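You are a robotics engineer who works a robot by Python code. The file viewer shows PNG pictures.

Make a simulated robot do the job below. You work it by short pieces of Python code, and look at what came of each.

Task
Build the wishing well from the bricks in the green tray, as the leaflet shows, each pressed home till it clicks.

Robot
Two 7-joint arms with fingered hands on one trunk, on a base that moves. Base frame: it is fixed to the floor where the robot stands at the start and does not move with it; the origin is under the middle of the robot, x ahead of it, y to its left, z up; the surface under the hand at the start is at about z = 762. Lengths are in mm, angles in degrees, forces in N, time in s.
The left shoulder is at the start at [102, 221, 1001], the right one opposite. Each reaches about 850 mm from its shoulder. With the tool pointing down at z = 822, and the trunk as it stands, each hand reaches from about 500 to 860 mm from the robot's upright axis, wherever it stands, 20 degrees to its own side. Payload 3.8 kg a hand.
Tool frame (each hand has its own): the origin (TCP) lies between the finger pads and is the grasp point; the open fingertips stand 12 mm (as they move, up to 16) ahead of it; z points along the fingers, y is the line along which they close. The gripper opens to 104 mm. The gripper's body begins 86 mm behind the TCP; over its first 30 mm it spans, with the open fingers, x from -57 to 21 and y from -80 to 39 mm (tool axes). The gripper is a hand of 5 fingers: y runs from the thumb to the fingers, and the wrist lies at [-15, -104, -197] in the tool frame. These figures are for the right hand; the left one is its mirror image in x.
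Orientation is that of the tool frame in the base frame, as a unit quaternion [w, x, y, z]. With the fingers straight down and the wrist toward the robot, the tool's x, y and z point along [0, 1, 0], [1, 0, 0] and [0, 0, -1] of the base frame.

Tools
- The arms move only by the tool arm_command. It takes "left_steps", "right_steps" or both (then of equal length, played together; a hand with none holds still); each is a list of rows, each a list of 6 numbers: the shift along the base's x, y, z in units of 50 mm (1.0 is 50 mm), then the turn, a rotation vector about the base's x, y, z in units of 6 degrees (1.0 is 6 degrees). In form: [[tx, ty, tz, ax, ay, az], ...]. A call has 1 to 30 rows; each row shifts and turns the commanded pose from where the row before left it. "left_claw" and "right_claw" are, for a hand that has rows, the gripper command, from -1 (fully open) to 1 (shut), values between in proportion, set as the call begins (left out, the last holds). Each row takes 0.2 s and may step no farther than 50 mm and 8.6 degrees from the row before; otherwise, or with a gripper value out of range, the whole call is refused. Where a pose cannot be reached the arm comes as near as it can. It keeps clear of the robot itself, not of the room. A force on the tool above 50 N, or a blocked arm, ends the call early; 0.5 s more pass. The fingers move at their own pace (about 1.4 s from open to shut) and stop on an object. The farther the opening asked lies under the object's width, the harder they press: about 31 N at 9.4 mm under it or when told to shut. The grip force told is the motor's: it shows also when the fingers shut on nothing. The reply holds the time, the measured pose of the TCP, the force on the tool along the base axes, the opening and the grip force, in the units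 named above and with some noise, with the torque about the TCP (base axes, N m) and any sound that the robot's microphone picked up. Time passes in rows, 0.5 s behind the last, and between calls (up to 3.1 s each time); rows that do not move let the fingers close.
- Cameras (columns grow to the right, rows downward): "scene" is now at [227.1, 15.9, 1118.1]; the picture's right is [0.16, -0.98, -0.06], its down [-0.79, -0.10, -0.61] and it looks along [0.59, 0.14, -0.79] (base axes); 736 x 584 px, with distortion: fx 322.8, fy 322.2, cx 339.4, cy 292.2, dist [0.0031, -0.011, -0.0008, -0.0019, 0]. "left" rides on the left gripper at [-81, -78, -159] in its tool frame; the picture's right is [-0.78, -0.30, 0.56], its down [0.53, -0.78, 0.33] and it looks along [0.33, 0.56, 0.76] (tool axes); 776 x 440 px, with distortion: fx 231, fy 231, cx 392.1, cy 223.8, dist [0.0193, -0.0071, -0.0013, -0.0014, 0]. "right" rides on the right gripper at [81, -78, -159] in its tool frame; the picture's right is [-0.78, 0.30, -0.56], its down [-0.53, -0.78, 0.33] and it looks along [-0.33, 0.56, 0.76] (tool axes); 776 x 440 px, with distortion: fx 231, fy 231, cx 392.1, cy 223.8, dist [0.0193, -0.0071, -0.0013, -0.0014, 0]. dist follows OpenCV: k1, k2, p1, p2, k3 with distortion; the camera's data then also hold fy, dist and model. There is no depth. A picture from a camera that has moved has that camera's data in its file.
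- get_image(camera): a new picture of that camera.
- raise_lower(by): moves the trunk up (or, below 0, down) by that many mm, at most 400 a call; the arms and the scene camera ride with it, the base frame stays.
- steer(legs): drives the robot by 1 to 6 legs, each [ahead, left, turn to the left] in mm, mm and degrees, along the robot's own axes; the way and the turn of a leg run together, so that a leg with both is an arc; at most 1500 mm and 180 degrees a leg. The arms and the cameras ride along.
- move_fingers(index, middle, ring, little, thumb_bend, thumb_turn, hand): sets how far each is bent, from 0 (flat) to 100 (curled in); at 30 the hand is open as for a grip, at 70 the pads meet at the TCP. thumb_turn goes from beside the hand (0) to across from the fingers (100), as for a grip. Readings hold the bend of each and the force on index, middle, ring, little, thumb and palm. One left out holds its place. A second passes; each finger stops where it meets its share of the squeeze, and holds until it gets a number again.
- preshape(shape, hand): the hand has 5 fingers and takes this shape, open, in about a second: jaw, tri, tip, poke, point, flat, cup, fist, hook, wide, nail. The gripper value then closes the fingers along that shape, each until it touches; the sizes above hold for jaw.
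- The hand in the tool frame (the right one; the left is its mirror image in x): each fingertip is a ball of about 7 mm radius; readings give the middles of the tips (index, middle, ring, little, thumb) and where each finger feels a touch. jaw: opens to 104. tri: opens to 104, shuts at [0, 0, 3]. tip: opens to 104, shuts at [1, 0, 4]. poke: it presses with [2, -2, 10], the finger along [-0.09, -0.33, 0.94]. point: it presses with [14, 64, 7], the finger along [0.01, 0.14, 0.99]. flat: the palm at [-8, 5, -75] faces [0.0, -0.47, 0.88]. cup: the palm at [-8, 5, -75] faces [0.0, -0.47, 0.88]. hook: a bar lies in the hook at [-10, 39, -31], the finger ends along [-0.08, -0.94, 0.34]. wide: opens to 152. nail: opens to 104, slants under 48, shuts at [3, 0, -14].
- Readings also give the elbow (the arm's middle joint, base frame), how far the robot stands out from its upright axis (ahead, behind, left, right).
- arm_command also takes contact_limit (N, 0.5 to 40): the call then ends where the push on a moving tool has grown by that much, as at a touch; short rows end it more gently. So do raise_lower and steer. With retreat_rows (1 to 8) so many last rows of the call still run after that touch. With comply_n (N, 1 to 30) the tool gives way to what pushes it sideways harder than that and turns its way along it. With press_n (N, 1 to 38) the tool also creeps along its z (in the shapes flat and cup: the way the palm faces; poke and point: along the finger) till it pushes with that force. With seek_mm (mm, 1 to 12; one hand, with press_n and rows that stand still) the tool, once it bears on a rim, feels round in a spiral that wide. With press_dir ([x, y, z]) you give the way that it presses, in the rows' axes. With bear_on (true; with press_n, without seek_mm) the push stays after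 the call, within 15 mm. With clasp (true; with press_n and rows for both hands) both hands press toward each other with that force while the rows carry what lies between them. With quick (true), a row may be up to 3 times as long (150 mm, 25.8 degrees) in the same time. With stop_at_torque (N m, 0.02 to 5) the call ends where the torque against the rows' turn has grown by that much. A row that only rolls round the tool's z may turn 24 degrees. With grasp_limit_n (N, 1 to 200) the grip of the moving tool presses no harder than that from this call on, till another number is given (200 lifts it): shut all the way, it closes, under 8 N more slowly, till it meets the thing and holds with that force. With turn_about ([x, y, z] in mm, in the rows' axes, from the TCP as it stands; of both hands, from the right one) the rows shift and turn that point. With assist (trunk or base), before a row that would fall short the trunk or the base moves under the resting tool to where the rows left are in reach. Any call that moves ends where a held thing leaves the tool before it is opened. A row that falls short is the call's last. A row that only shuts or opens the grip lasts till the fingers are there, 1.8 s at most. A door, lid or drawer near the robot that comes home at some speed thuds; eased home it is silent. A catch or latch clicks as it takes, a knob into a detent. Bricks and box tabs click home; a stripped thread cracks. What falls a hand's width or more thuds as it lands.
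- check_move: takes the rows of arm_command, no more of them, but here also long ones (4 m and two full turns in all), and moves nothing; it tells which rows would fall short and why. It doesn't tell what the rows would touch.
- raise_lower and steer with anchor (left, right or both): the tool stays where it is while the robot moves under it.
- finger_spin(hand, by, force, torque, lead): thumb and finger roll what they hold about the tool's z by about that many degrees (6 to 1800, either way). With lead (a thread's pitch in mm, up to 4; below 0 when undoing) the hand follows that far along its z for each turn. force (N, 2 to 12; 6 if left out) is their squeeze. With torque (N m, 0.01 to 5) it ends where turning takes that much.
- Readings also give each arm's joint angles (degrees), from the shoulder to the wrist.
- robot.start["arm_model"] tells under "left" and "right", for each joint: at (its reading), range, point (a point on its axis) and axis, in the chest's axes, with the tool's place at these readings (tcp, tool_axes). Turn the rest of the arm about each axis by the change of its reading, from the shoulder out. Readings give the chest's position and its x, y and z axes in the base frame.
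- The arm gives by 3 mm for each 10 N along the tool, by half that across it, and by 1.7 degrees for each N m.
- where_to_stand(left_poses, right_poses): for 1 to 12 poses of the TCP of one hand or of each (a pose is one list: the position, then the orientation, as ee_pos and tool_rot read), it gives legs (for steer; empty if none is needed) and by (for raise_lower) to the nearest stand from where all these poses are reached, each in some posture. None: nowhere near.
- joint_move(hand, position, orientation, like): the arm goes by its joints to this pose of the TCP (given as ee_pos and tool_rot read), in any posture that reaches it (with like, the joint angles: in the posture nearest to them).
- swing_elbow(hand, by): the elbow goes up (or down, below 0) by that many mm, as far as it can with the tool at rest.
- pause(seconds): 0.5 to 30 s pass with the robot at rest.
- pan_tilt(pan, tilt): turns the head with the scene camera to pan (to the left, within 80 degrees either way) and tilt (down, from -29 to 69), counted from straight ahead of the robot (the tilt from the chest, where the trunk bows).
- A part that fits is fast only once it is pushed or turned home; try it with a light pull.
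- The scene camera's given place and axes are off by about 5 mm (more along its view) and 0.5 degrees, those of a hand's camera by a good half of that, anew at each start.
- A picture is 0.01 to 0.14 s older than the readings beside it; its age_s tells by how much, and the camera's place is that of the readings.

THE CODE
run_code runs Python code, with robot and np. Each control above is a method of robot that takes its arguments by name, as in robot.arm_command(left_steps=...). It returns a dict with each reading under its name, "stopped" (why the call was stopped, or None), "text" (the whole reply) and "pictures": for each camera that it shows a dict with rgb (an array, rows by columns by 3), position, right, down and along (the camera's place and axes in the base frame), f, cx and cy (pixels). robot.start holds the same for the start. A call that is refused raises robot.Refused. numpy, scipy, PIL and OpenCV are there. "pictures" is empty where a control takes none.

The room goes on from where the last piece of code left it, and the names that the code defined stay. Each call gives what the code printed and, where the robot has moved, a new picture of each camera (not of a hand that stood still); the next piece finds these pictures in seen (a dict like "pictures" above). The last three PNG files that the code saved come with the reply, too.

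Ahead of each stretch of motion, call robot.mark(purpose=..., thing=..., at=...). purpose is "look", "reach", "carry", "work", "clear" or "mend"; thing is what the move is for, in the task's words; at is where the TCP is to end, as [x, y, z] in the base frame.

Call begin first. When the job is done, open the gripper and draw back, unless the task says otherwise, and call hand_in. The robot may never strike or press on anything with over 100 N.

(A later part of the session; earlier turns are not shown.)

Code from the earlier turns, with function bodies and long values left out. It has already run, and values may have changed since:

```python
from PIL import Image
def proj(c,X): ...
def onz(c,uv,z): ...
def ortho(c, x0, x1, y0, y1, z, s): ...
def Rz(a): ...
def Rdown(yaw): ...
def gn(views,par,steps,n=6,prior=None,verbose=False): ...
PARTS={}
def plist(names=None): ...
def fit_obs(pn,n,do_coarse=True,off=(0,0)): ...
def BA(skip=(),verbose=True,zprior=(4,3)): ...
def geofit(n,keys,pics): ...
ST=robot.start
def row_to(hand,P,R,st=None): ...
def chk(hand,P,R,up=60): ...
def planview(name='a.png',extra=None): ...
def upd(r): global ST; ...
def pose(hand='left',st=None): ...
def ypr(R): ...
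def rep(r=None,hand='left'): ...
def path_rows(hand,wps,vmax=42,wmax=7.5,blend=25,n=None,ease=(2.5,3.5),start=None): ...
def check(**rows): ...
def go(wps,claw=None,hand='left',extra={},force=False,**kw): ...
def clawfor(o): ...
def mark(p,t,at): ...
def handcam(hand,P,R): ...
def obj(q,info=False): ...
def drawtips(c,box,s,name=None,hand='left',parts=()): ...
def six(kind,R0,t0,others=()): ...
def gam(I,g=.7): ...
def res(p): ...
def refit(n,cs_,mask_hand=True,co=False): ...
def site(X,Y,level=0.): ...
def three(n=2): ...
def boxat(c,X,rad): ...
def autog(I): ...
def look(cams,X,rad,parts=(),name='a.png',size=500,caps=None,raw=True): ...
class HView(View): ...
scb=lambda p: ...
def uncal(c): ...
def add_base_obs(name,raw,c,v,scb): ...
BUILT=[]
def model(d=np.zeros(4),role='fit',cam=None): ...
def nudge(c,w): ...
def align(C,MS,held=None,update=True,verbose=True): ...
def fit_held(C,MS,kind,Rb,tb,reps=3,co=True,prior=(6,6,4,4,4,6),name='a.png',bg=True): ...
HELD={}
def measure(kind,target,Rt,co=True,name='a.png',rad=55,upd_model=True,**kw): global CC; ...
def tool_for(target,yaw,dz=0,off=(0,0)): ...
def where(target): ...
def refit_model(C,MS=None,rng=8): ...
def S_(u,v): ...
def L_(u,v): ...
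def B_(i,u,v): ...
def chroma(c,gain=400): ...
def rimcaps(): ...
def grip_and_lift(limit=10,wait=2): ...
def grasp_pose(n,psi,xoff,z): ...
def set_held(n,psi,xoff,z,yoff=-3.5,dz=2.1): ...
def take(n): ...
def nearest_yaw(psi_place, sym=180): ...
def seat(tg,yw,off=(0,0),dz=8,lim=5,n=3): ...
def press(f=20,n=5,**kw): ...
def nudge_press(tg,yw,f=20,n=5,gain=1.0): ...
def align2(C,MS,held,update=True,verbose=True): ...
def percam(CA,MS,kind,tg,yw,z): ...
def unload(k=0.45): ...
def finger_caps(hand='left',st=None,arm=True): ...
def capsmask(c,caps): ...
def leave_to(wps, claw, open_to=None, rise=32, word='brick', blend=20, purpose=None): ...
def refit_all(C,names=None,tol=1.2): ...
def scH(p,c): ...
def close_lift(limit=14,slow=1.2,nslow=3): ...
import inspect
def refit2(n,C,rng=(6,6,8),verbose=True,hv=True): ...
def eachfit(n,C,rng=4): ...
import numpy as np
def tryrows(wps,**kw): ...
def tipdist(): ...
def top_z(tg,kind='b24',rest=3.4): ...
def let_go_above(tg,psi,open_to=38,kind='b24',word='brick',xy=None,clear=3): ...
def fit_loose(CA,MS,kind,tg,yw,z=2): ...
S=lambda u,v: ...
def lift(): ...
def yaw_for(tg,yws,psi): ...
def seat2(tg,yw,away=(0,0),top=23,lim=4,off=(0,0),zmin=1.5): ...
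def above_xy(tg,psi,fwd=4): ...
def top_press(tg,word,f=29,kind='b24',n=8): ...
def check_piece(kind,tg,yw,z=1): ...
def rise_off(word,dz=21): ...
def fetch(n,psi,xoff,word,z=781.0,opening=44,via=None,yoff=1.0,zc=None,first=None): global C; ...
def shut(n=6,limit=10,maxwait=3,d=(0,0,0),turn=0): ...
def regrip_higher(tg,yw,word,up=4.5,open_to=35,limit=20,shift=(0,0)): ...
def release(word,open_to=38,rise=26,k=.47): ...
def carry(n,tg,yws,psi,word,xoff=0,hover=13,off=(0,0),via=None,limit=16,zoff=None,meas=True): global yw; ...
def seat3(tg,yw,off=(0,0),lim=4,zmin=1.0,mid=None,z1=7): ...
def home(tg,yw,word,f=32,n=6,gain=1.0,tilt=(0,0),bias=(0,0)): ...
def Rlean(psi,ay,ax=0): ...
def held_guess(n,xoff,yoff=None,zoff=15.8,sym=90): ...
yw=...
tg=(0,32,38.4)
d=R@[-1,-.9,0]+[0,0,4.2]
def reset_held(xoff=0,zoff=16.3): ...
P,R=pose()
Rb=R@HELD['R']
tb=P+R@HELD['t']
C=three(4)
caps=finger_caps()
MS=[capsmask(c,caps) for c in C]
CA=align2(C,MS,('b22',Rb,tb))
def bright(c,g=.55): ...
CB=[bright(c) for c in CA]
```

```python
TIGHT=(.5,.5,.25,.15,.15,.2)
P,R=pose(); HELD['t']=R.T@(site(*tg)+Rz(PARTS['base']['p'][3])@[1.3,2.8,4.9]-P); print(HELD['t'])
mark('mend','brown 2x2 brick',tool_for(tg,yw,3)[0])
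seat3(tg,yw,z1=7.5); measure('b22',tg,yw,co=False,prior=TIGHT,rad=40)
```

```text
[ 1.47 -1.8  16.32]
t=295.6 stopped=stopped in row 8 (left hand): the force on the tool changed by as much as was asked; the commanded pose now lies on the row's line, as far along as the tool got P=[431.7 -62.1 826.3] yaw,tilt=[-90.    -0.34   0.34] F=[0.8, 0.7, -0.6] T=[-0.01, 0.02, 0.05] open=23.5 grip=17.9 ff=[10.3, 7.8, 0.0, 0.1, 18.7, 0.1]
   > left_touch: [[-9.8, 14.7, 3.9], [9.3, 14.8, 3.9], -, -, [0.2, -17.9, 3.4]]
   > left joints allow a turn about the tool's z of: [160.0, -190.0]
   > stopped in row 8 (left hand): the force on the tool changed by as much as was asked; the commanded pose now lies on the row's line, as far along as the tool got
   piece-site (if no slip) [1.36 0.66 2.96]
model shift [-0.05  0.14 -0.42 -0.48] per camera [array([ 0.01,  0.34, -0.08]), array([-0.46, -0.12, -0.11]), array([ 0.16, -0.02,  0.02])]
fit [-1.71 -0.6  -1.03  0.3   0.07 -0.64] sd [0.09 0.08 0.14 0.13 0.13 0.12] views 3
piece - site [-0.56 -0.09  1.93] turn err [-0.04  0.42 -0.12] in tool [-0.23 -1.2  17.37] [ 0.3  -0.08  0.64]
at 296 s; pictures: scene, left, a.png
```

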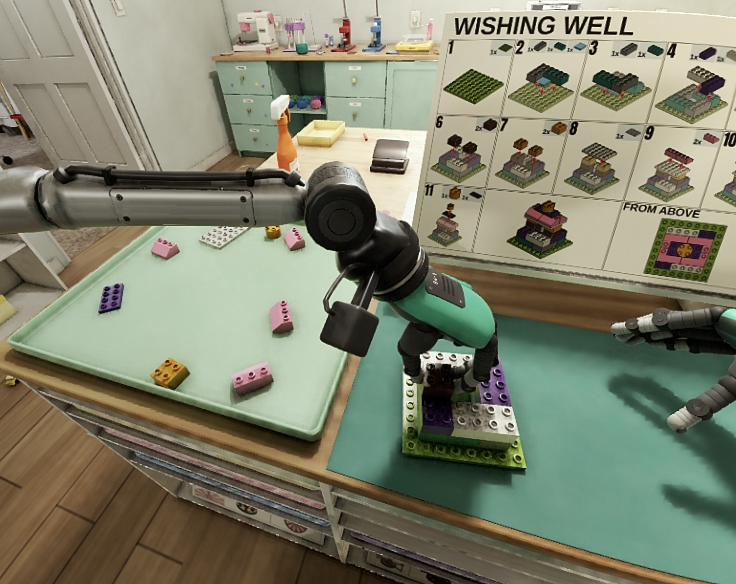

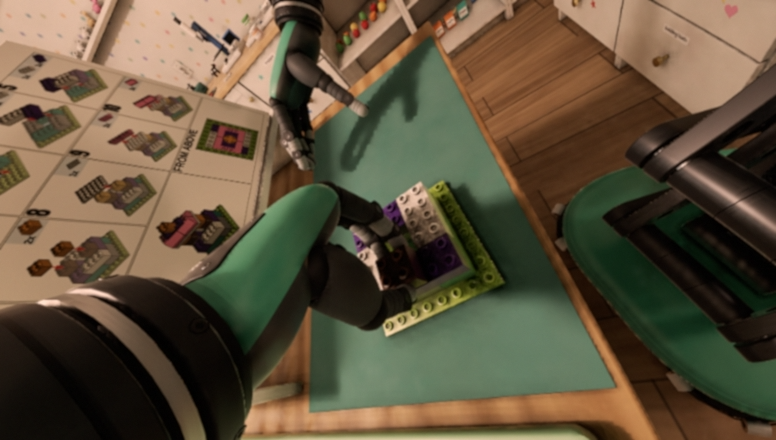

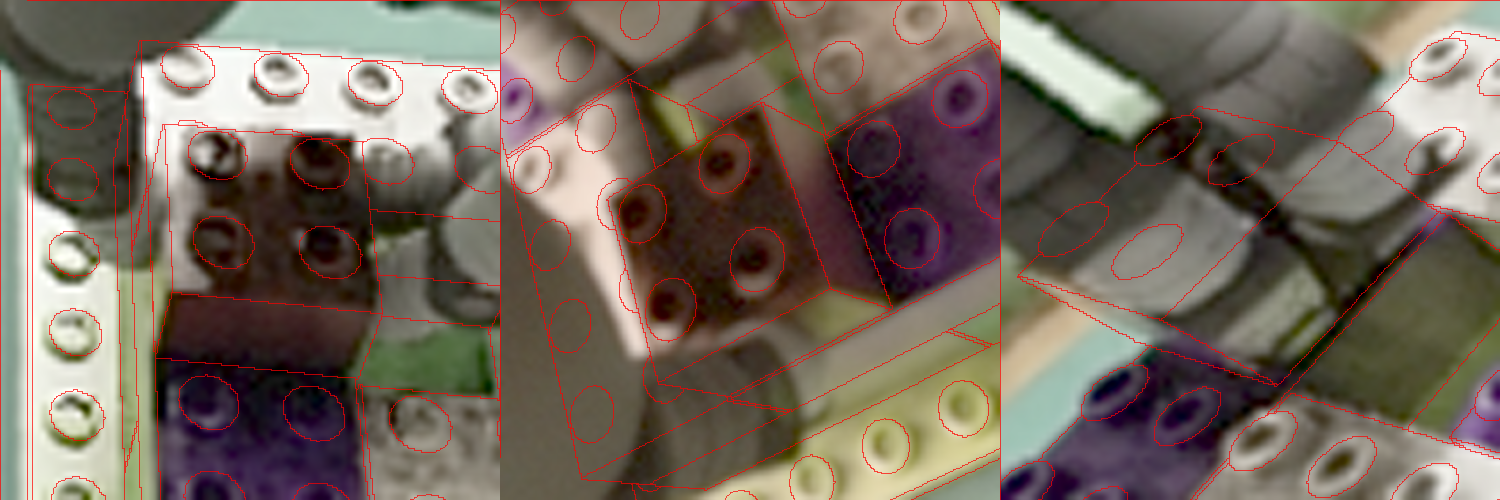

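```python
mark('work','brown 2x2 brick',tool_for(tg,yw,0)[0])
r=press(22,5); where(tg)
measure('b22',tg,yw,co=False,prior=(.5,.5,1,.15,.15,.2),rad=40)
```

```text
t=296.8 stopped=None P=[431.  -62.5 821.7] yaw,tilt=[-89.89  -0.57  -0.  ] F=[0.4, 2.5, 20.6] T=[0.15, 0.05, 0.04] open=24.4 grip=18.1 ff=[11.2, 8.9, 0.1, 0.0, 21.8, 0.0]
   > left_mean force: [0.97, 1.47, 12.72]
   > left_touch: [[-9.1, 13.7, 4.2], [9.9, 14.1, 4.0], -, -, [-0.7, -18.3, 2.8]]
   > right_mean force: [0.03, -0.17, 0.05]
   > left joints allow a turn about the tool's z of: [160.0, -170.0]
   > heard: click
   piece-site (if no slip) [-1.16 -0.56 -2.68]
model shift [ 0.26  0.4  -0.5  -0.11] per camera [array([-0.18, -0.04, -0.09]), array([-0.34, -0.06, -0.1 ]), array([ 0.43, -0.02,  0.08])]
fit [ 2.3  -0.03 -0.23  0.28  0.23 -0.32] sd [0.08 0.08 0.14 0.14 0.13 0.13] views 3
piece - site [ 0.83 -0.98 -2.91] turn err [ 0.01  0.31 -0.21] in tool [ 2.07 -1.17 17.6 ] [ 0.58 -0.31  0.95]
at 297 s; pictures: scene, left, a.png
```

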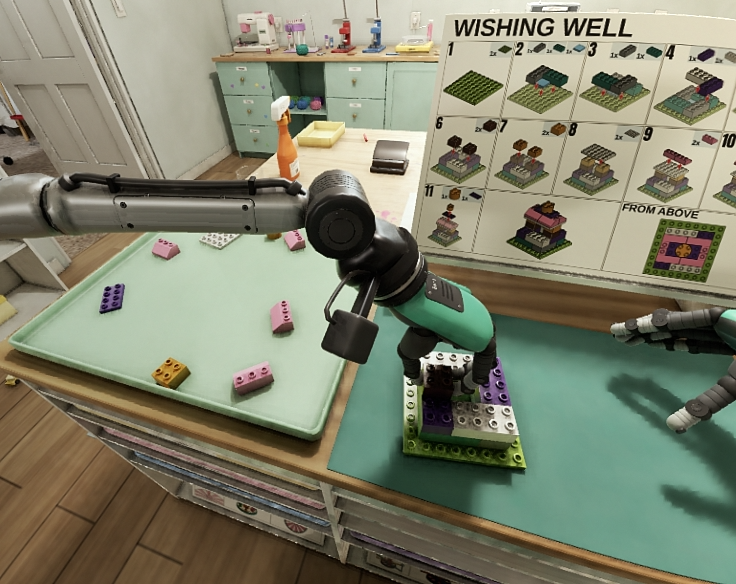

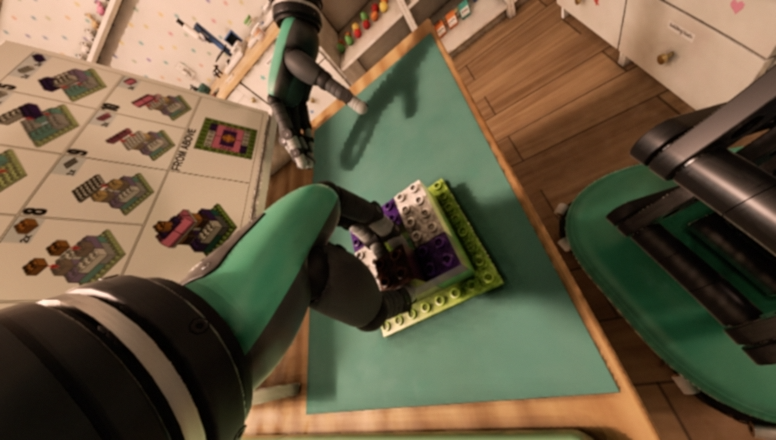

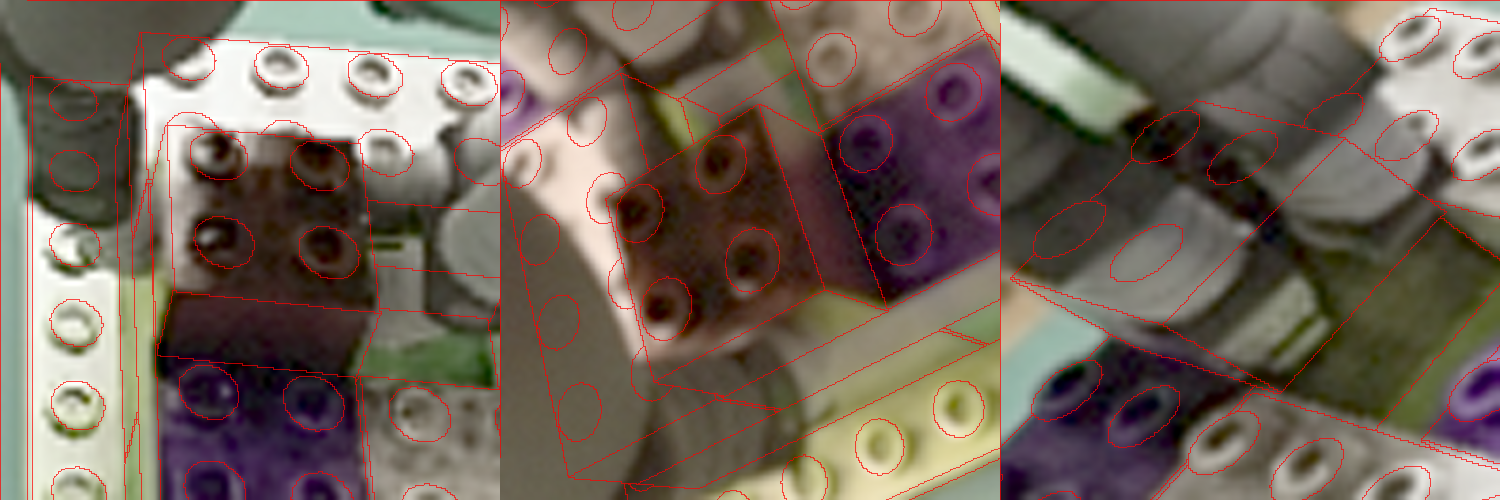

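```python
BUILT.append(('Br1','b22',0,32,38.4,0)); take('brown2')
release('brown 2x2 brick',38,k=.5,rise=26)
P,R=pose(); mark('reach','brown 2x2 brick',[768,104,781])
go([(P+[10,25,10],Rdown(-85)),(np.array([560,105,850.]),Rdown(-35)),(np.array([700,135,838.]),Rdown(-5)),(np.array([745,130,830.]),Rdown(0))],claw=clawfor(38),extra=dict(grasp_limit_n=200),blend=25)
C=three(3); E=eachfit('brown1',C[:2]); eachfit('orange1',C[:2]); eachfit('slope1',C[:2])
Image.fromarray(np.clip(C[1]['rgb'],0,255).astype(np.uint8)).resize((1552,880),Image.LANCZOS).save('a.png')
print(C[1]['position'])
```

```text
t=297.4 stopped=None P=[431.1 -62.9 823.3] yaw,tilt=[-90.    -0.23   0.23] F=[1.6, -1.1, 3.2] T=[0.05, -0.01, 0.0] open=24.1 grip=17.7 ff=[10.8, 8.4, 0.0, 0.1, 18.6, 0.1]
   > left_touch: [[-9.4, 13.8, 4.7], [8.8, 14.2, 4.4], -, -, [0.1, -17.9, 2.4]]
   > left joints allow a turn about the tool's z of: [160.0, -170.0]
t=298.9 stopped=None P=[430.2 -63.7 847.4] yaw,tilt=[-90.11  -0.23   0.34] F=[0.0, -0.5, 0.3] T=[-0.01, -0.02, 0.06] open=37.4 grip=0.0 ff=[0.1, 0.0, 0.1, 0.0, 0.1, 0.0]
   > left joints allow a turn about the tool's z of: [160.0, -190.0]
t=302.4 stopped=None P=[745.2 131.6 830.4] yaw,tilt=[ 0.16 -0.    0.16] F=[-0.7, 0.6, -0.2] T=[0.01, -0.02, -0.02] open=37.3 grip=0.0 ff=[0.0, 0.0, 0.0, 0.0, 0.1, 0.0]
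   > left joints allow a turn about the tool's z of: [70.0, -60.0]
brown1 scene [783.43 105.1   27.46] in tool [-26.61  38.34  62.98]
brown1 left [782.93 104.62  28.58] in tool [-27.08  37.83  62.98]
orange1 scene [724.23  61.54   6.48] in tool [-70.   -20.99  63.14]
orange1 left [724.25  61.59   8.17] in tool [-69.95 -20.97  63.14]
slope1 scene [ 754.88  188.27 -148.68] in tool [56.64 10.02 63.06]
[667.52  51.81 989.55]
at 302 s; pictures: scene, left, a.png
```

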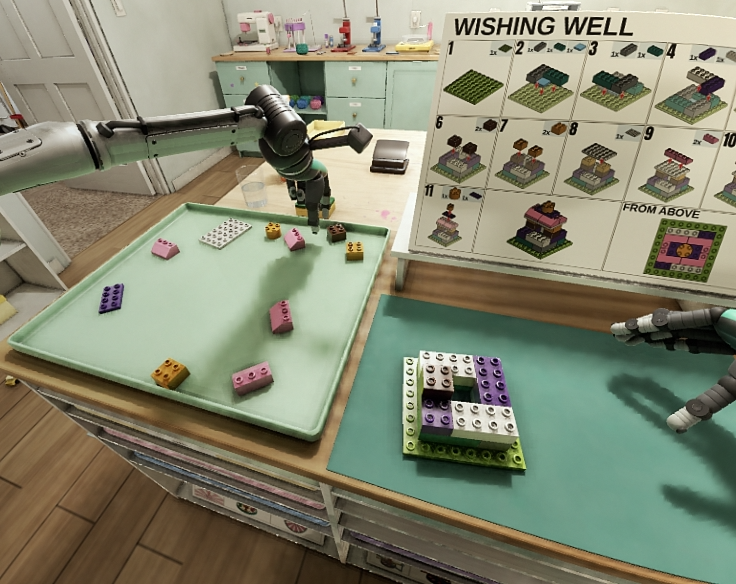

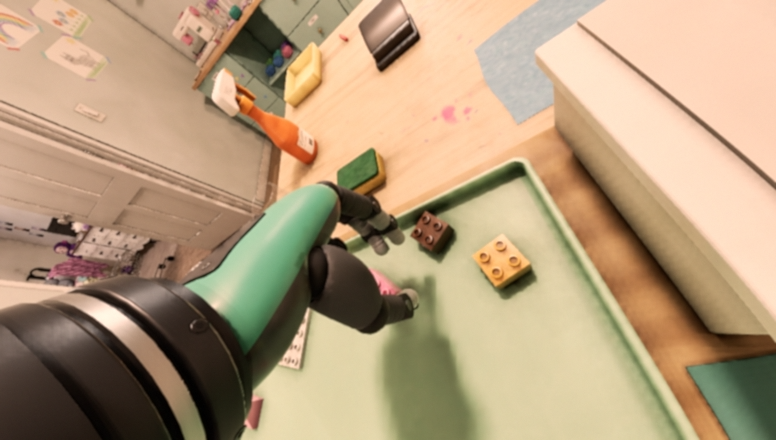

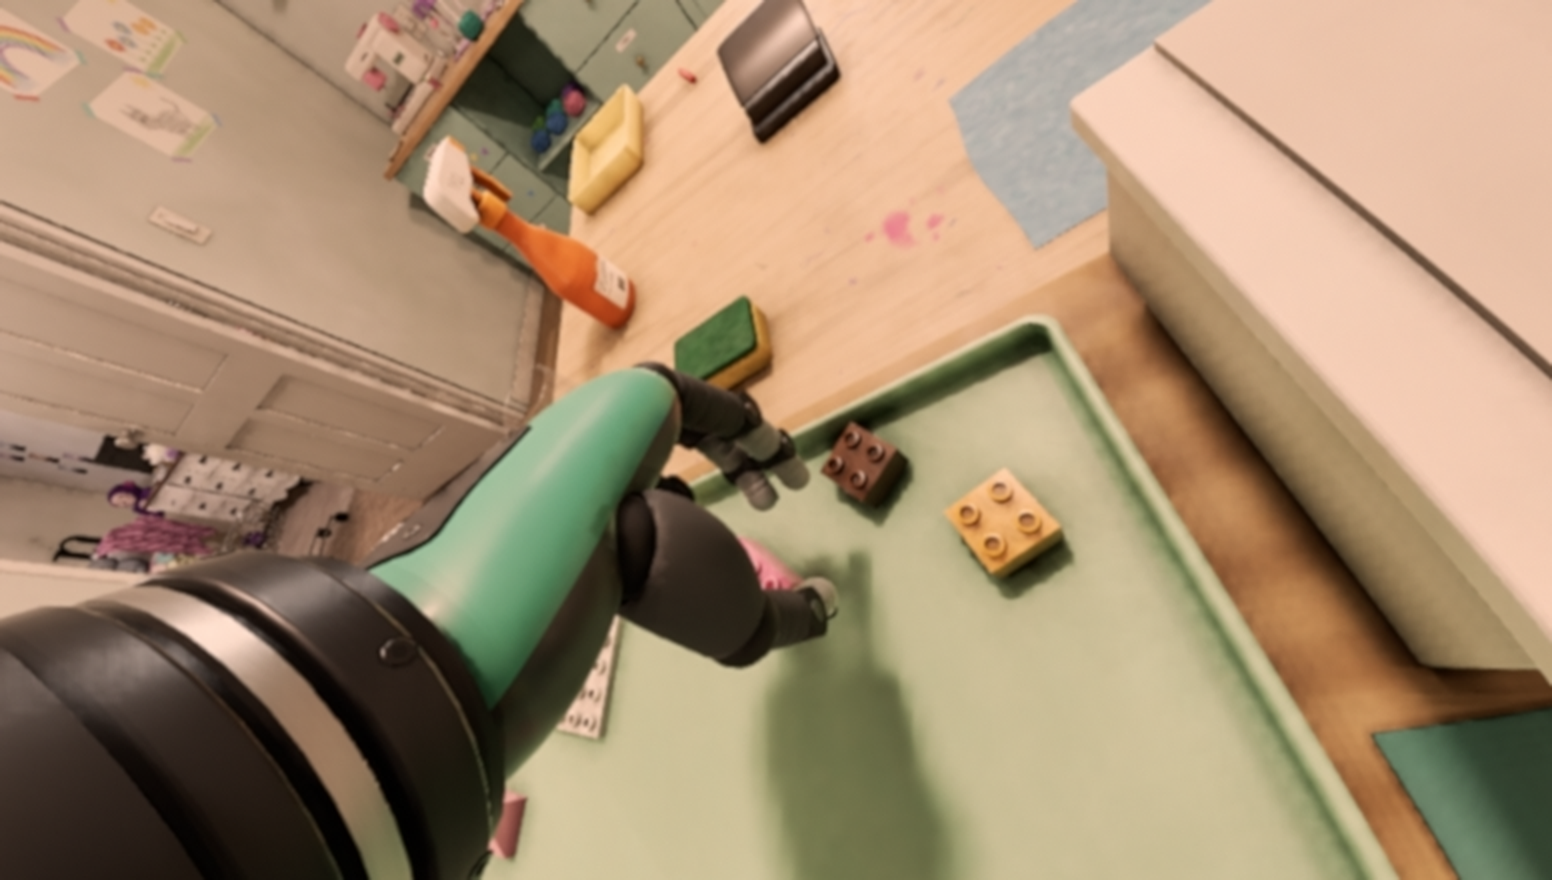

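```python
L=lambda u,v:np.array([u/2-.5,v/2-.5])
print('shelf far corner',onz(C[1],L(1073,103),847.4),'card far bottom',onz(C[1],L(1157,43),847.4),onz(C[1],L(1550,372),847.4),'shelf edge',onz(C[1],L(1550,625),847.4))
g=PARTS['brown1']['p']
for p in[(800,434),(850,408),(900,383),(1000,332)]: print([onz(C[1],L(*p),z).round(1) for z in(783,786)])
O=ortho(C[1],740,840,40,170,786,8); O2=ortho(C[0],740,840,40,170,786,8); Image.fromarray(np.concatenate([O,O2],0)).save('a.png')
# top of card in the scene picture
print(proj(C[0],[[635,-28,847],[700,-28,1100]]))
```

```text
shelf far corner [824.27 -38.63 847.4 ] card far bottom [821.62 -65.31 847.4 ] [683.71 -40.59 847.4 ] shelf edge [648.26  -8.44 847.4 ]
[array([820.2, 128.7, 783. ]), array([818. , 127.6, 786. ])]
[array([815.4,  95.8, 783. ]), array([813.3,  95.1, 786. ])]
[array([810.6,  66.3, 783. ]), array([808.5,  66.1, 786. ])]
[array([802.7,  15.1, 783. ]), array([800.7,  15.7, 786. ])]
[[406.48 250.6 ]
 [426.79  34.69]]
at 302 s; pictures: a.png
```

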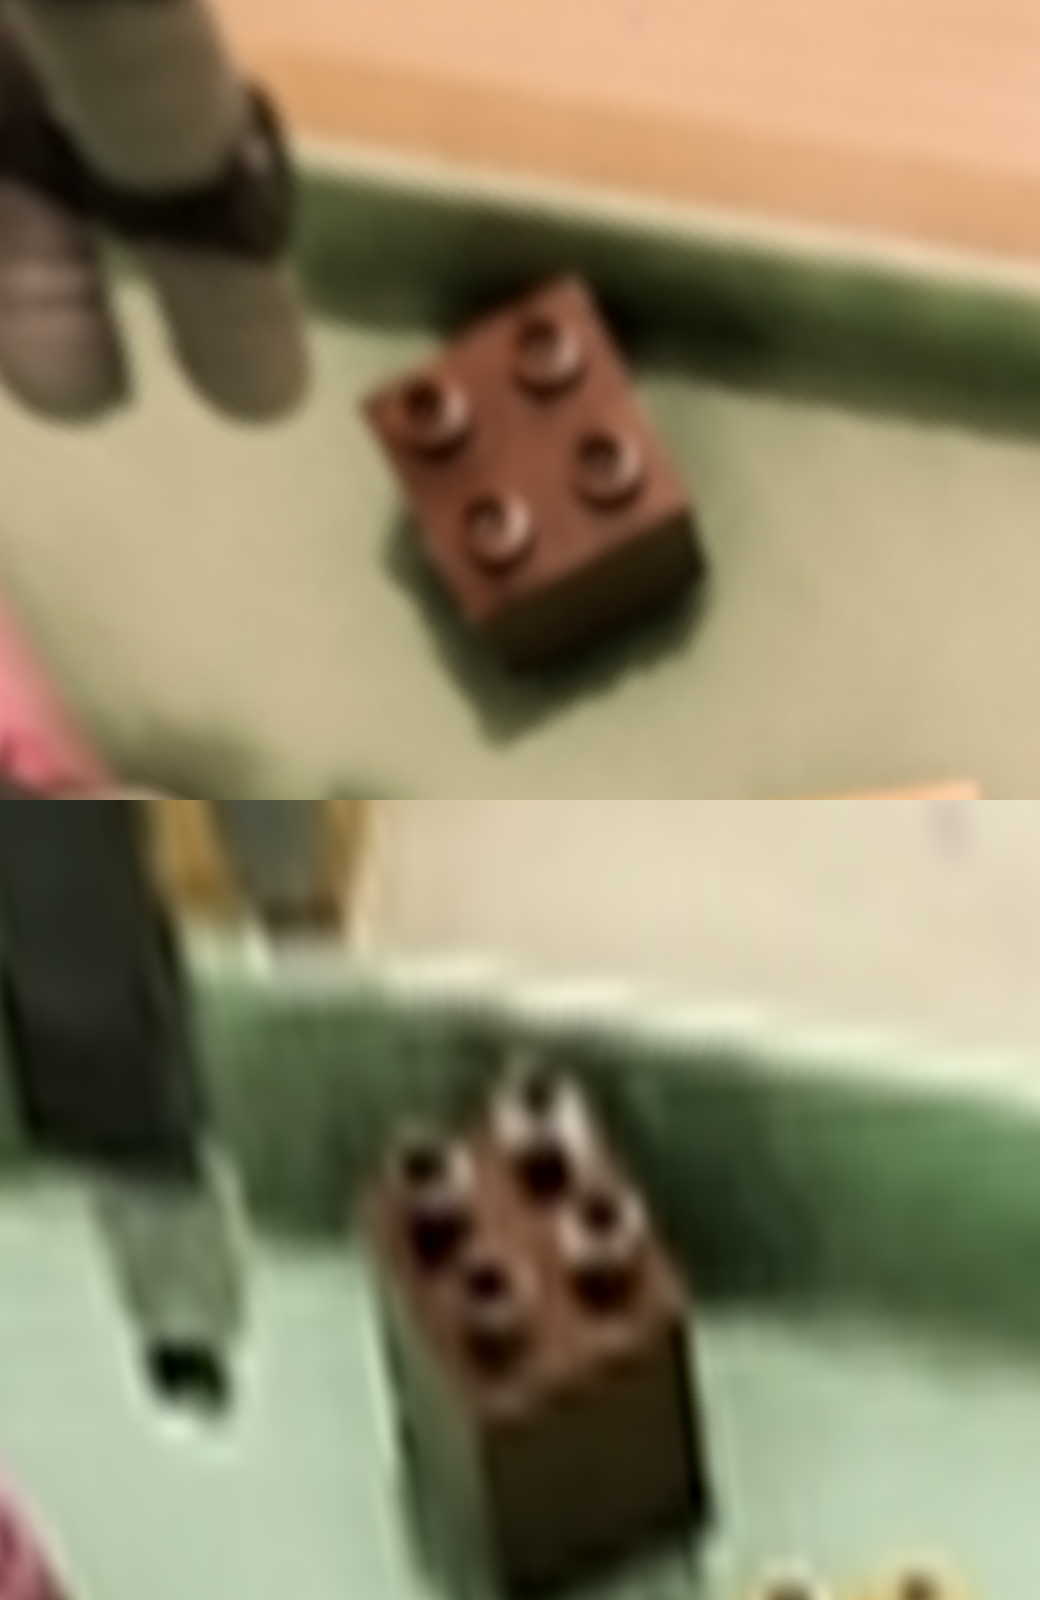

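```python
PARTS['brown1']['p'][[0,1,3]]=[783.1,104.8,28.0]; PARTS['orange1']['p'][[0,1,3]]=[724.25,61.55,7.2]
psi=26; Rd=Rdown(psi); Rg=Rlean(psi,-6); g=PARTS['brown1']['p']
Pe=np.r_[g[:2],796]+Rd@[6.5,-3.5,0]
go([(Pe+[-4,3,14],Rg),(Pe,Rg)],blend=8,wmax=6); print(ST['left_fingertips'])
C=three(2); E=eachfit('brown1',C[:2])
look(C[:2],g[:3]+[0,0,20],55,plist(['brown1','orange1']),name='a.png',size=600,raw=False)
P,R=pose(); print(Rd.T@(g[:3]-P))
```

```text
t=304.3 stopped=None P=[777.2 108.1 794.1] yaw,tilt=[26.03 -5.27 -2.38] F=[-0.6, -0.5, 0.1] T=[-0.03, -0.02, -0.01] open=37.3 grip=0.0 ff=[0.0, 0.0, 0.2, 0.1, 0.1, 0.0]
   > left joints allow a turn about the tool's z of: [80.0, -30.0]
[[-8.6, 25.3, 5.3], [8.7, 25.6, 3.8], [25.5, -8.0, -55.9], [35.8, -8.6, -61.9], [-0.2, -27.6, 2.7]]
brown1 scene [783.05 105.46  29.23] in tool [-2.22  4.18 27.13]
brown1 left [782.41 105.17  29.19] in tool [-2.2   3.48 27.13]
[-5.55  3.86 26.78]
at 304 s; pictures: scene, left, a.png
```

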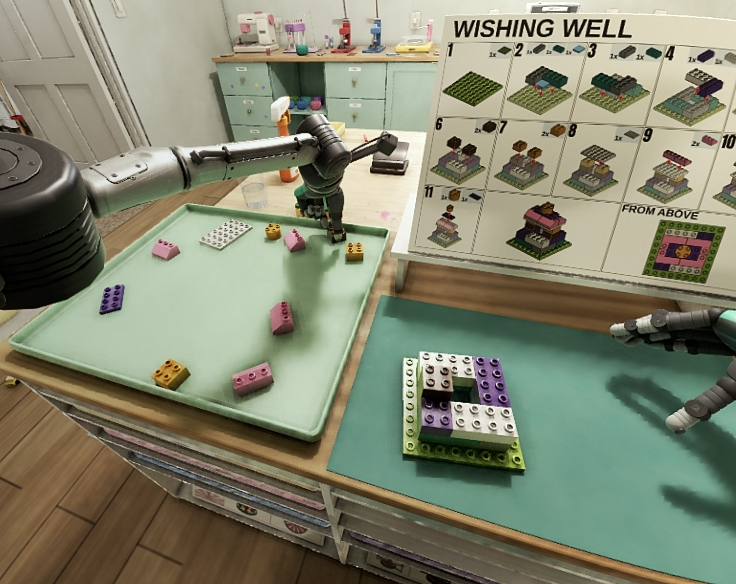

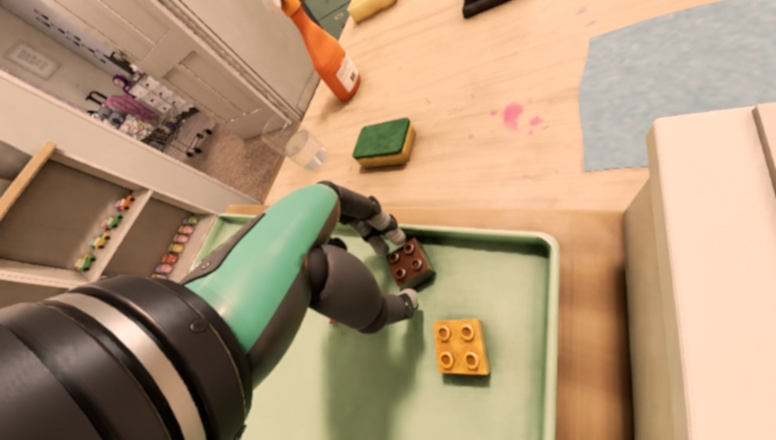

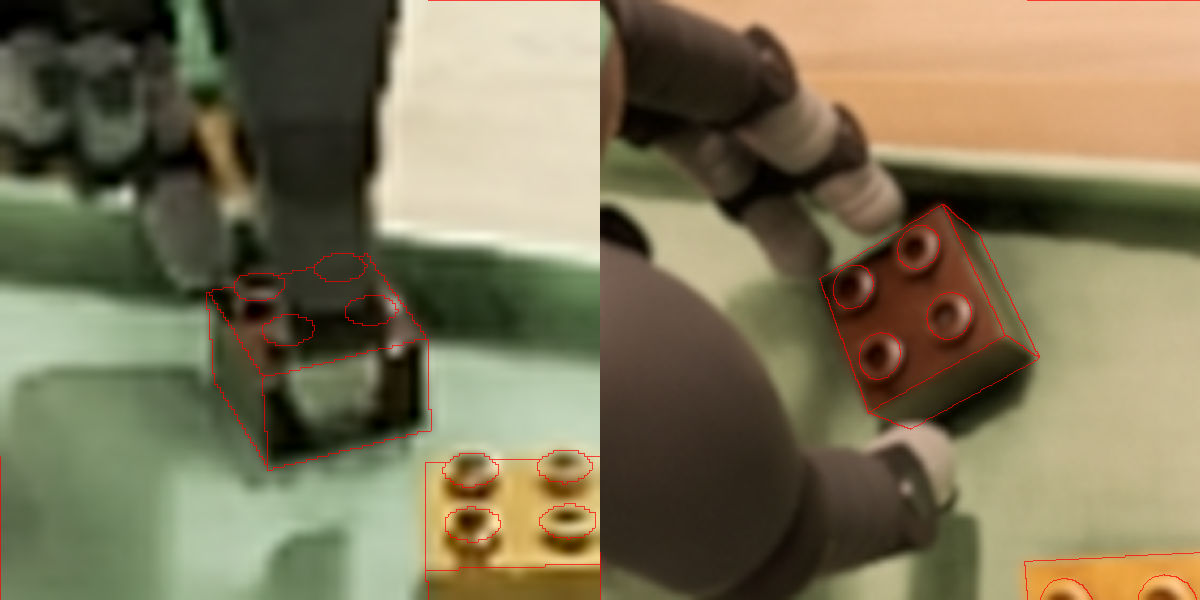

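```python
P,R=pose()
go([(P+Rd@[0,-.5,2],R),(P+Rd@[2,-16,13.3],R)],n=6,blend=3,ease=(1.2,1.5)); print(ST['left_fingertips'])
PARTS['brown1']['p'][:2]+=(Rd@[2,-16,0])[:2]
C=three(2); E=eachfit('brown1',C[:2],rng=4); eachfit('orange1',C[:2])
look(C[:2],PARTS['brown1']['p'][:3]+[0,0,15],55,plist(['brown1','orange1']),name='a.png',size=600,raw=False)
P,R=pose(); print([Rd.T@(np.r_[e[:2],767.3]-P) for e in E.values()])
```

```text
t=305.9 stopped=None P=[760.9 102.3 782. ] yaw,tilt=[26.03 -5.24 -2.54] F=[-0.3, 0.1, -0.1] T=[0.01, 0.0, 0.01] open=37.3 grip=0.1 ff=[0.0, 0.1, 0.0, 0.1, 0.0, 0.1]
   > left joints allow a turn about the tool's z of: [90.0, -30.0]
[[-8.6, 25.3, 5.3], [8.7, 25.6, 3.8], [25.5, -8.0, -55.9], [35.8, -8.6, -61.9], [-0.2, -27.6, 2.7]]
brown1 left [767.29  95.89  28.17] in tool [-7.03  2.94 15.48]
orange1 scene [724.43  61.63   7.04] in tool [-18.95 -50.62  16.7 ]
orange1 left [724.93  59.95   7.57] in tool [-20.67 -50.9   16.88]
[array([-8.56,  2.94, 14.7 ])]
at 306 s; pictures: scene, left, a.png
```

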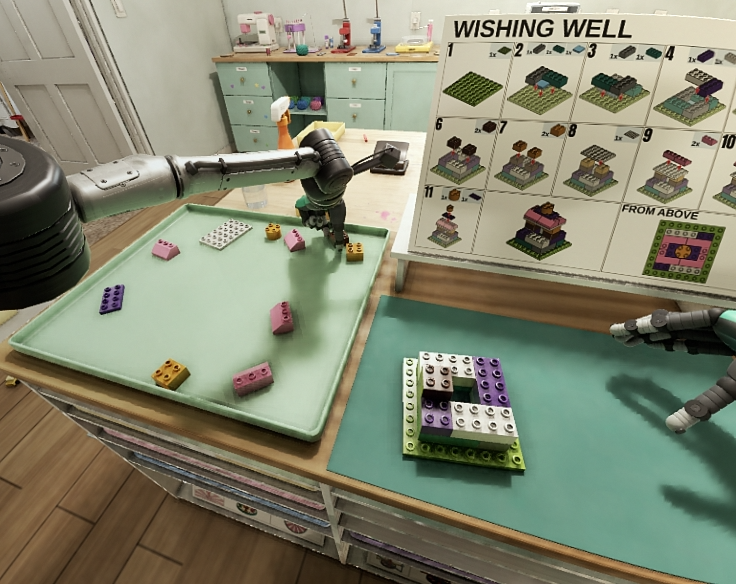

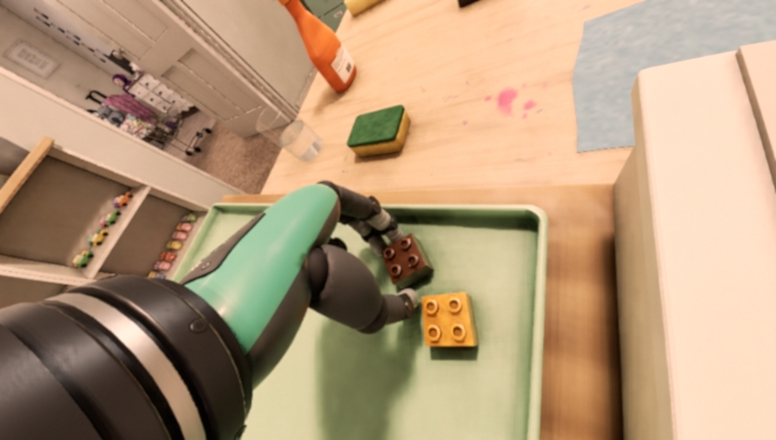

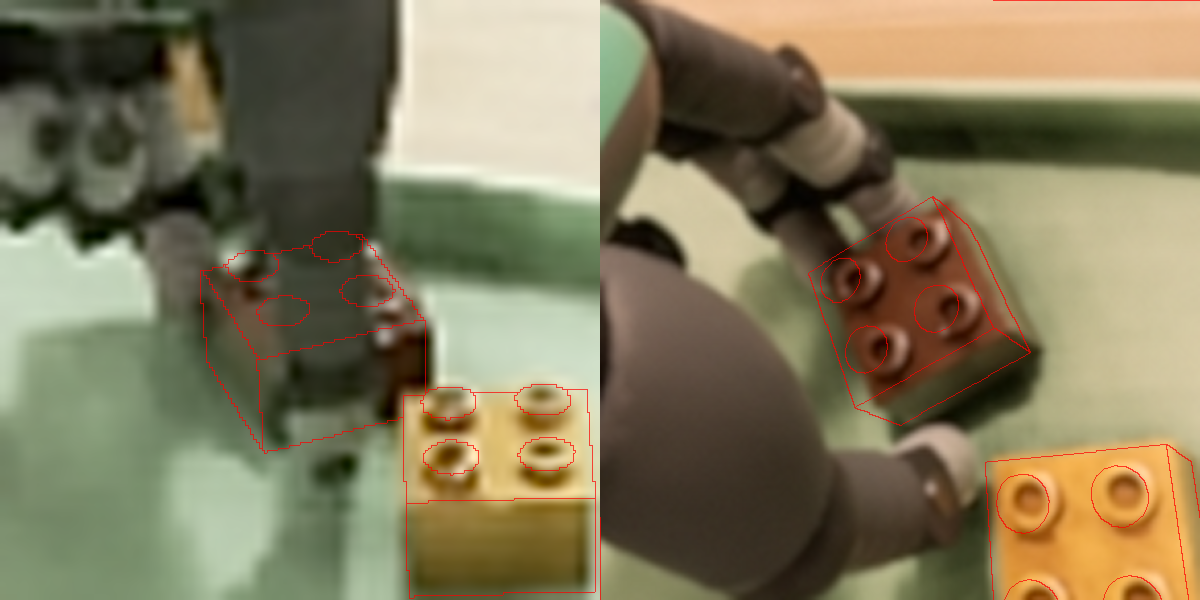

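```python
PARTS['brown1']['p'][[0,1,3]]=[767.1,96.8,28.2]
d=Rd@[-6.5,3.8,0]
r=upd(robot.arm_command(left_steps=[[d[0]/100,d[1]/100,-.5/100,0,0,1/6]]*2)); rep(r)
tg=(0,-32,38.4)
if shut(d=(0,0,2.0),n=7):
    carry('brown1',tg,(0,90,180,-90),-90,'brown 2x2 brick',xoff=-.8,limit=18,hover=13,off=(0,-1.5),via=[(np.array([690,135,842.]),Rlean(-5,-6)),(np.array([540,70,862.]),Rlean(-55,-6))],meas=False)
    measure('b22',tg,yw,co=False,prior=TIGHT,rad=40)
```

```text
t=307.2 stopped=None P=[767.6 100.9 782.7] yaw,tilt=[27.78 -5.2  -2.62] F=[0.2, 0.2, -0.3] T=[0.0, 0.02, 0.03] open=37.3 grip=0.1 ff=[0.0, 0.0, 0.1, 0.0, 0.0, 0.0]
   > left joints allow a turn about the tool's z of: [80.0, -30.0]
t=309.1 stopped=None P=[768.   99.8 784.3] yaw,tilt=[27.78 -5.2  -2.62] F=[-0.4, -0.1, -0.1] T=[0.02, -0.01, 0.04] open=27.6 grip=10.0 ff=[4.6, 4.4, 0.0, 0.1, 9.0, 0.0]
   > left_mean force: [0.07, -0.11, -0.19]
   > left_touch: [[-9.3, 15.1, 4.3], [9.7, 15.8, 3.7], -, -, [0.0, -16.6, 2.4]]
   > right_mean force: [-0.01, -0.1, 0.05]
   > left joints allow a turn about the tool's z of: [80.0, -30.0]
tipdist 42.6 [ 19.9  21.1 -22.1]
t=310.2 stopped=None P=[767.8  99.8 811. ] yaw,tilt=[27.78 -5.2  -2.62] F=[-0.5, -1.1, 0.3] T=[0.03, 0.0, -0.01] open=27.8 grip=10.3 ff=[4.6, 4.6, 0.0, 0.0, 9.0, 0.0]
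   > left_touch: [[-8.8, 14.6, 3.7], [9.4, 15.6, 2.2], -, -, [0.2, -16.3, 2.9]]
   > left joints allow a turn about the tool's z of: [80.0, -30.0]
tipdist 42.6
t=315.0 stopped=None P=[ 431.9 -126.4  839. ] yaw,tilt=[-90.46  -0.21   5.85] F=[0.2, 0.5, -0.2] T=[-0.02, -0.03, 0.0] open=24.9 grip=17.9 ff=[8.7, 8.1, 0.0, 0.0, 16.8, 0.0]
   > left_touch: [[-9.4, 14.8, 3.0], [8.3, 15.2, 3.0], -, -, [-0.2, -15.7, 2.7]]
   > left joints allow a turn about the tool's z of: [120.0, -180.0]
model shift [-0.9   0.42  0.17 -0.33] per camera [array([ 0.02, -0.07,  0.03]), array([-0.14,  0.11, -0.06]), array([ 0.26, -0.06, -0.  ])]
fit [-1.61 -0.88 -2.06  0.43 -0.77 -0.01] sd [0.03 0.05 0.05 0.11 0.08 0.07] views 3
piece - site [-0.94 -2.2  12.44] turn err [ 0.07 -0.74  0.51] in tool [-0.41 -0.19 19.7 ] [ 0.33  6.58 -0.01]
at 315 s; pictures: scene, left, a.png
```

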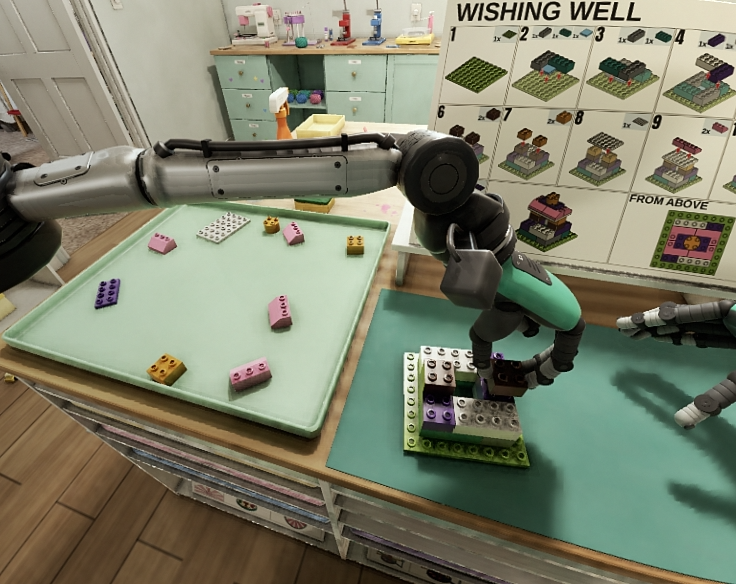

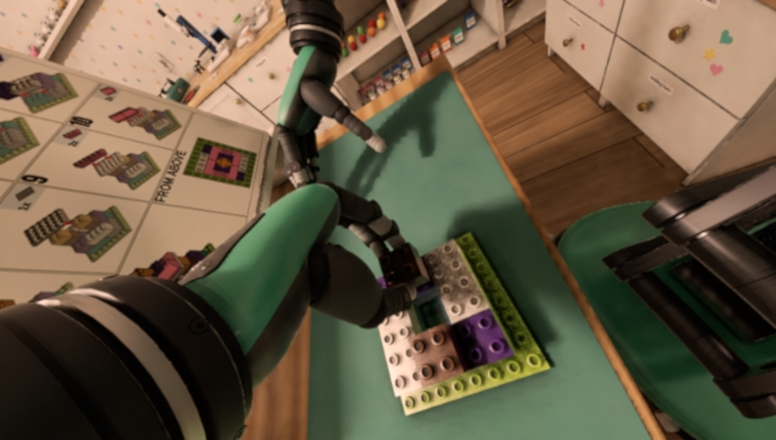

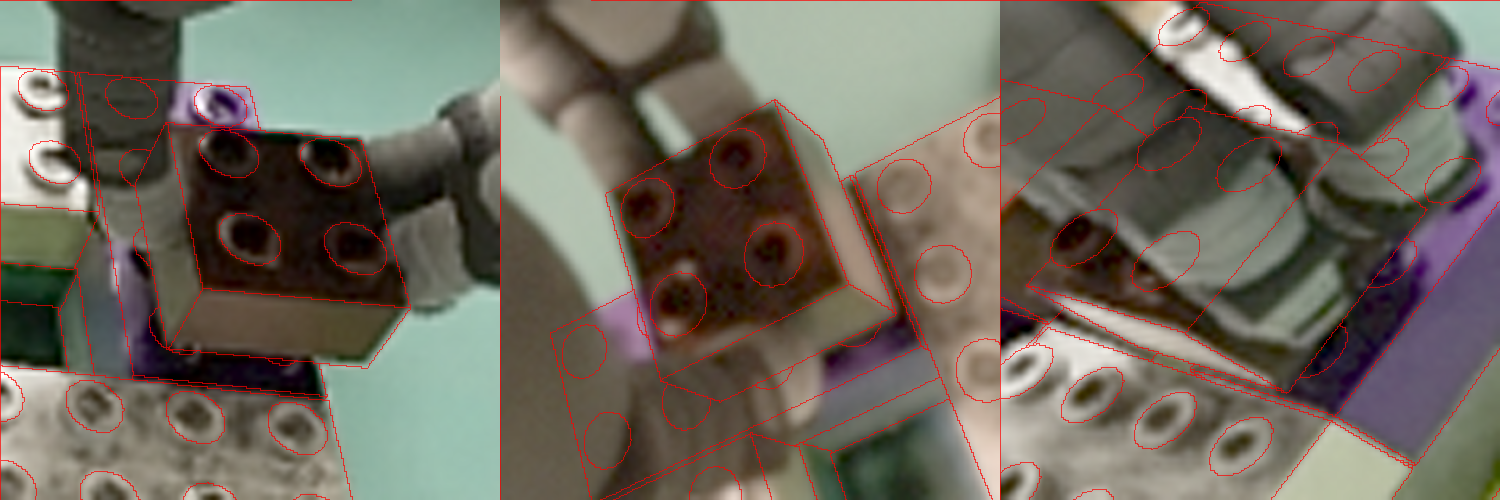

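```python
seat3(tg,yw,zmin=-1); measure('b22',tg,yw,co=False,prior=TIGHT,rad=40)
```

```text
t=316.9 stopped=stopped in row 6 (left hand): the force on the tool changed by as much as was asked; the commanded pose now lies on the row's line, as far along as the tool got P=[ 433.2 -126.   828.1] yaw,tilt=[-90.92  -0.18   6.42] F=[-0.9, 0.0, 1.5] T=[0.02, 0.05, 0.01] open=25.3 grip=18.1 ff=[9.3, 7.9, 0.0, 0.1, 17.3, 0.0]
   > left_touch: [[-9.2, 14.7, 4.1], [9.1, 15.3, 2.1], -, -, [0.0, -16.9, 2.9]]
   > left joints allow a turn about the tool's z of: [120.0, -180.0]
   > stopped in row 6 (left hand): the force on the tool changed by as much as was asked; the commanded pose now lies on the row's line, as far along as the tool got
   piece-site (if no slip) [ 0.16 -1.77  1.56]
model shift [ 0.2   0.09  0.05 -0.02] per camera [array([-0.14, -0.08, -0.06]), array([-0.01,  0.03, -0.01]), array([ 0.09, -0.02, -0.  ])]
fit [ 0.39  1.56  0.51 -0.09  0.8  -0.57] sd [0.03 0.05 0.05 0.11 0.09 0.08] views 3
piece - site [ 0.34 -0.3   2.08] turn err [-0.05  0.64 -0.5 ] in tool [-0.1  -1.76 19.15] [0.26 5.78 0.56]
at 317 s; pictures: scene, left, a.png
```

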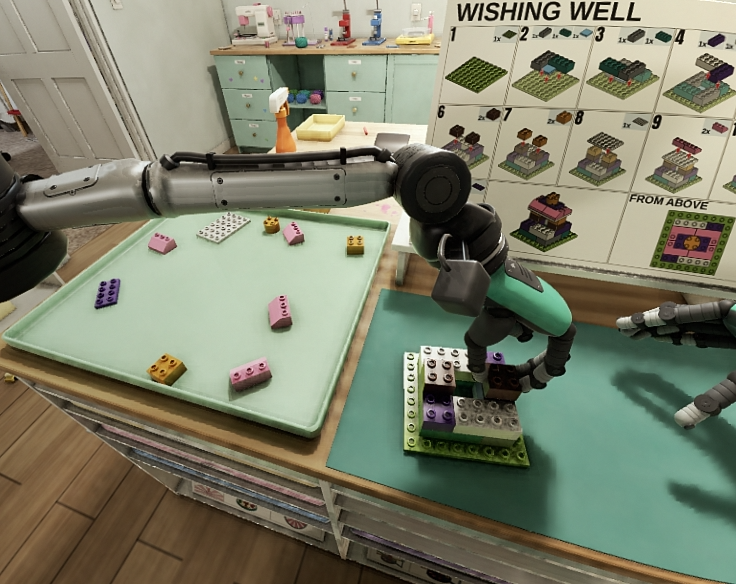

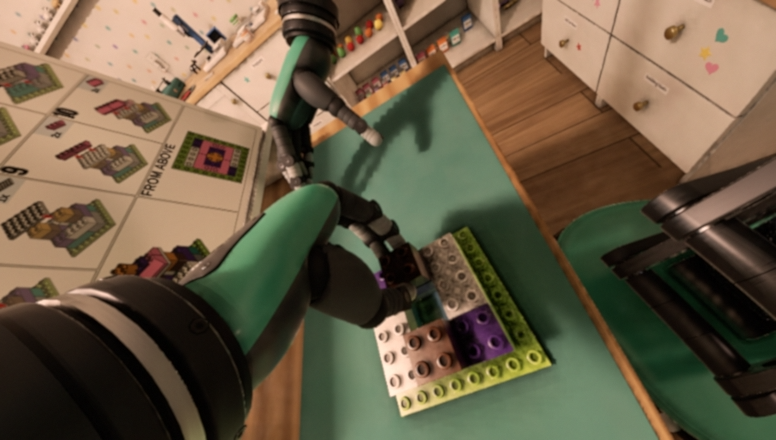

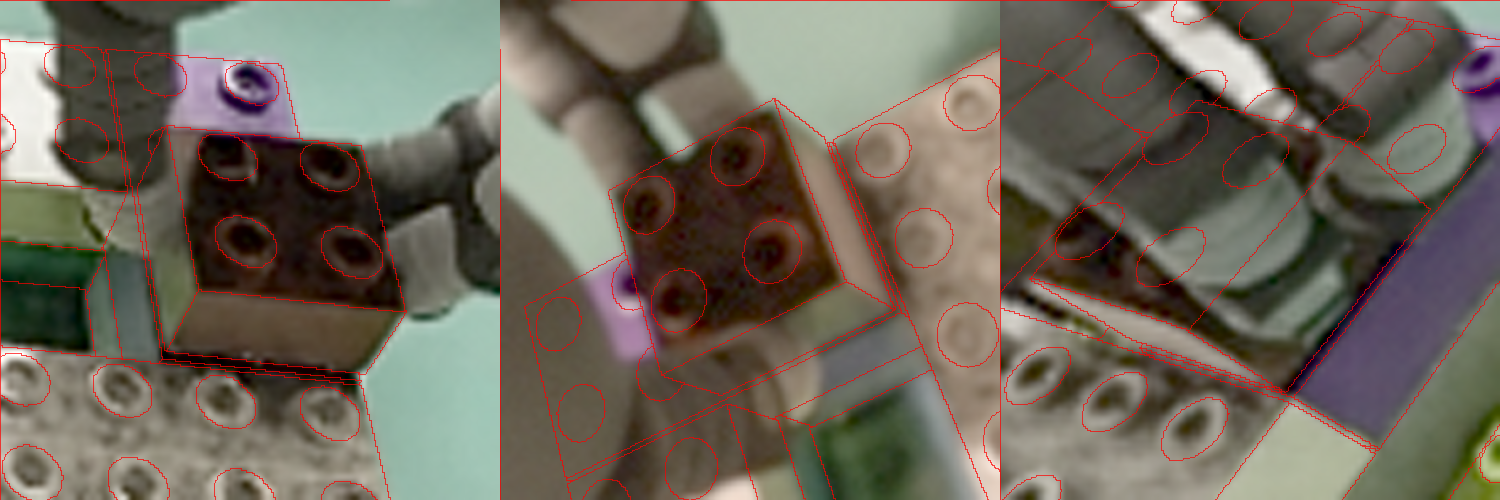

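```python
mark('work','brown 2x2 brick',tool_for(tg,yw,-1)[0])
r=press(22,5); where(tg)
if 'click' in str(r.get('heard')):
    BUILT.append(('Br2','b22',0,-32,38.4,0)); take('brown1')
    release('brown 2x2 brick',38,k=.52,rise=26)
C=three(3); MS=[capsmask(c,finger_caps()) for c in C]; CA=align2(C,MS,None)
look(CA,site(0,0,45),65,model(),name='a.png',raw=False)
for n in['orange1','orange2']: eachfit(n,C[:1])
O=ortho(C[0],385,480,225,335,786,9); Image.fromarray(O).save('b.png')
```

```text
t=318.2 stopped=None P=[ 432.4 -126.   822.6] yaw,tilt=[-90.92  -0.75   6.08] F=[-0.8, 3.9, 20.6] T=[0.02, 0.02, -0.04] open=26.6 grip=17.8 ff=[9.9, 8.4, 0.1, 0.0, 21.1, 0.0]
   > left_mean force: [-0.78, 1.89, 13.53]
   > left_touch: [[-8.0, 14.9, 4.1], [9.3, 15.1, 3.0], -, -, [-0.1, -17.0, 2.0]]
   > right_mean force: [0.09, -0.04, 0.01]
   > left joints allow a turn about the tool's z of: [120.0, -180.0]
   > heard: click
   piece-site (if no slip) [-0.34 -0.5  -3.45]
t=318.9 stopped=None P=[ 432.4 -125.9  824.3] yaw,tilt=[-90.92  -0.41   6.43] F=[-0.4, 1.5, 2.7] T=[0.0, 0.0, 0.03] open=26.4 grip=18.2 ff=[9.0, 7.7, 0.0, 0.0, 17.8, 0.0]
   > left_touch: [[-8.5, 14.9, 4.4], [10.3, 15.1, 3.2], -, -, [0.2, -17.4, 3.0]]
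   > left joints allow a turn about the tool's z of: [120.0, -180.0]
t=320.4 stopped=None P=[ 433.8 -125.6  849.2] yaw,tilt=[-90.8   -0.3    6.31] F=[0.4, 1.1, -0.4] T=[0.01, 0.0, 0.02] open=37.5 grip=0.1 ff=[0.0, 0.1, 0.1, 0.0, 0.0, 0.1]
   > left joints allow a turn about the tool's z of: [110.0, -180.0]
model shift [ 0.11 -0.09  0.08 -0.03] per camera [array([-0.15,  0.11, -0.11]), array([ 0.06, -0.17,  0.05]), array([0.11, 0.04, 0.07])]
   per camera [array([ 0.02,  0.  , -0.82, -0.08]), array([ 0.02, -0.6 , -0.61, -0.09]), array([ 0.22, -0.07, -1.72,  0.05])]
orange1 scene [724.05  60.04   4.8 ] in tool [ 294.8  -190.13   48.51]
orange2 scene [430.58 278.65 -20.57] in tool [   0.01 -404.71   79.63]
at 320 s; pictures: scene, left, a.png, b.png
```

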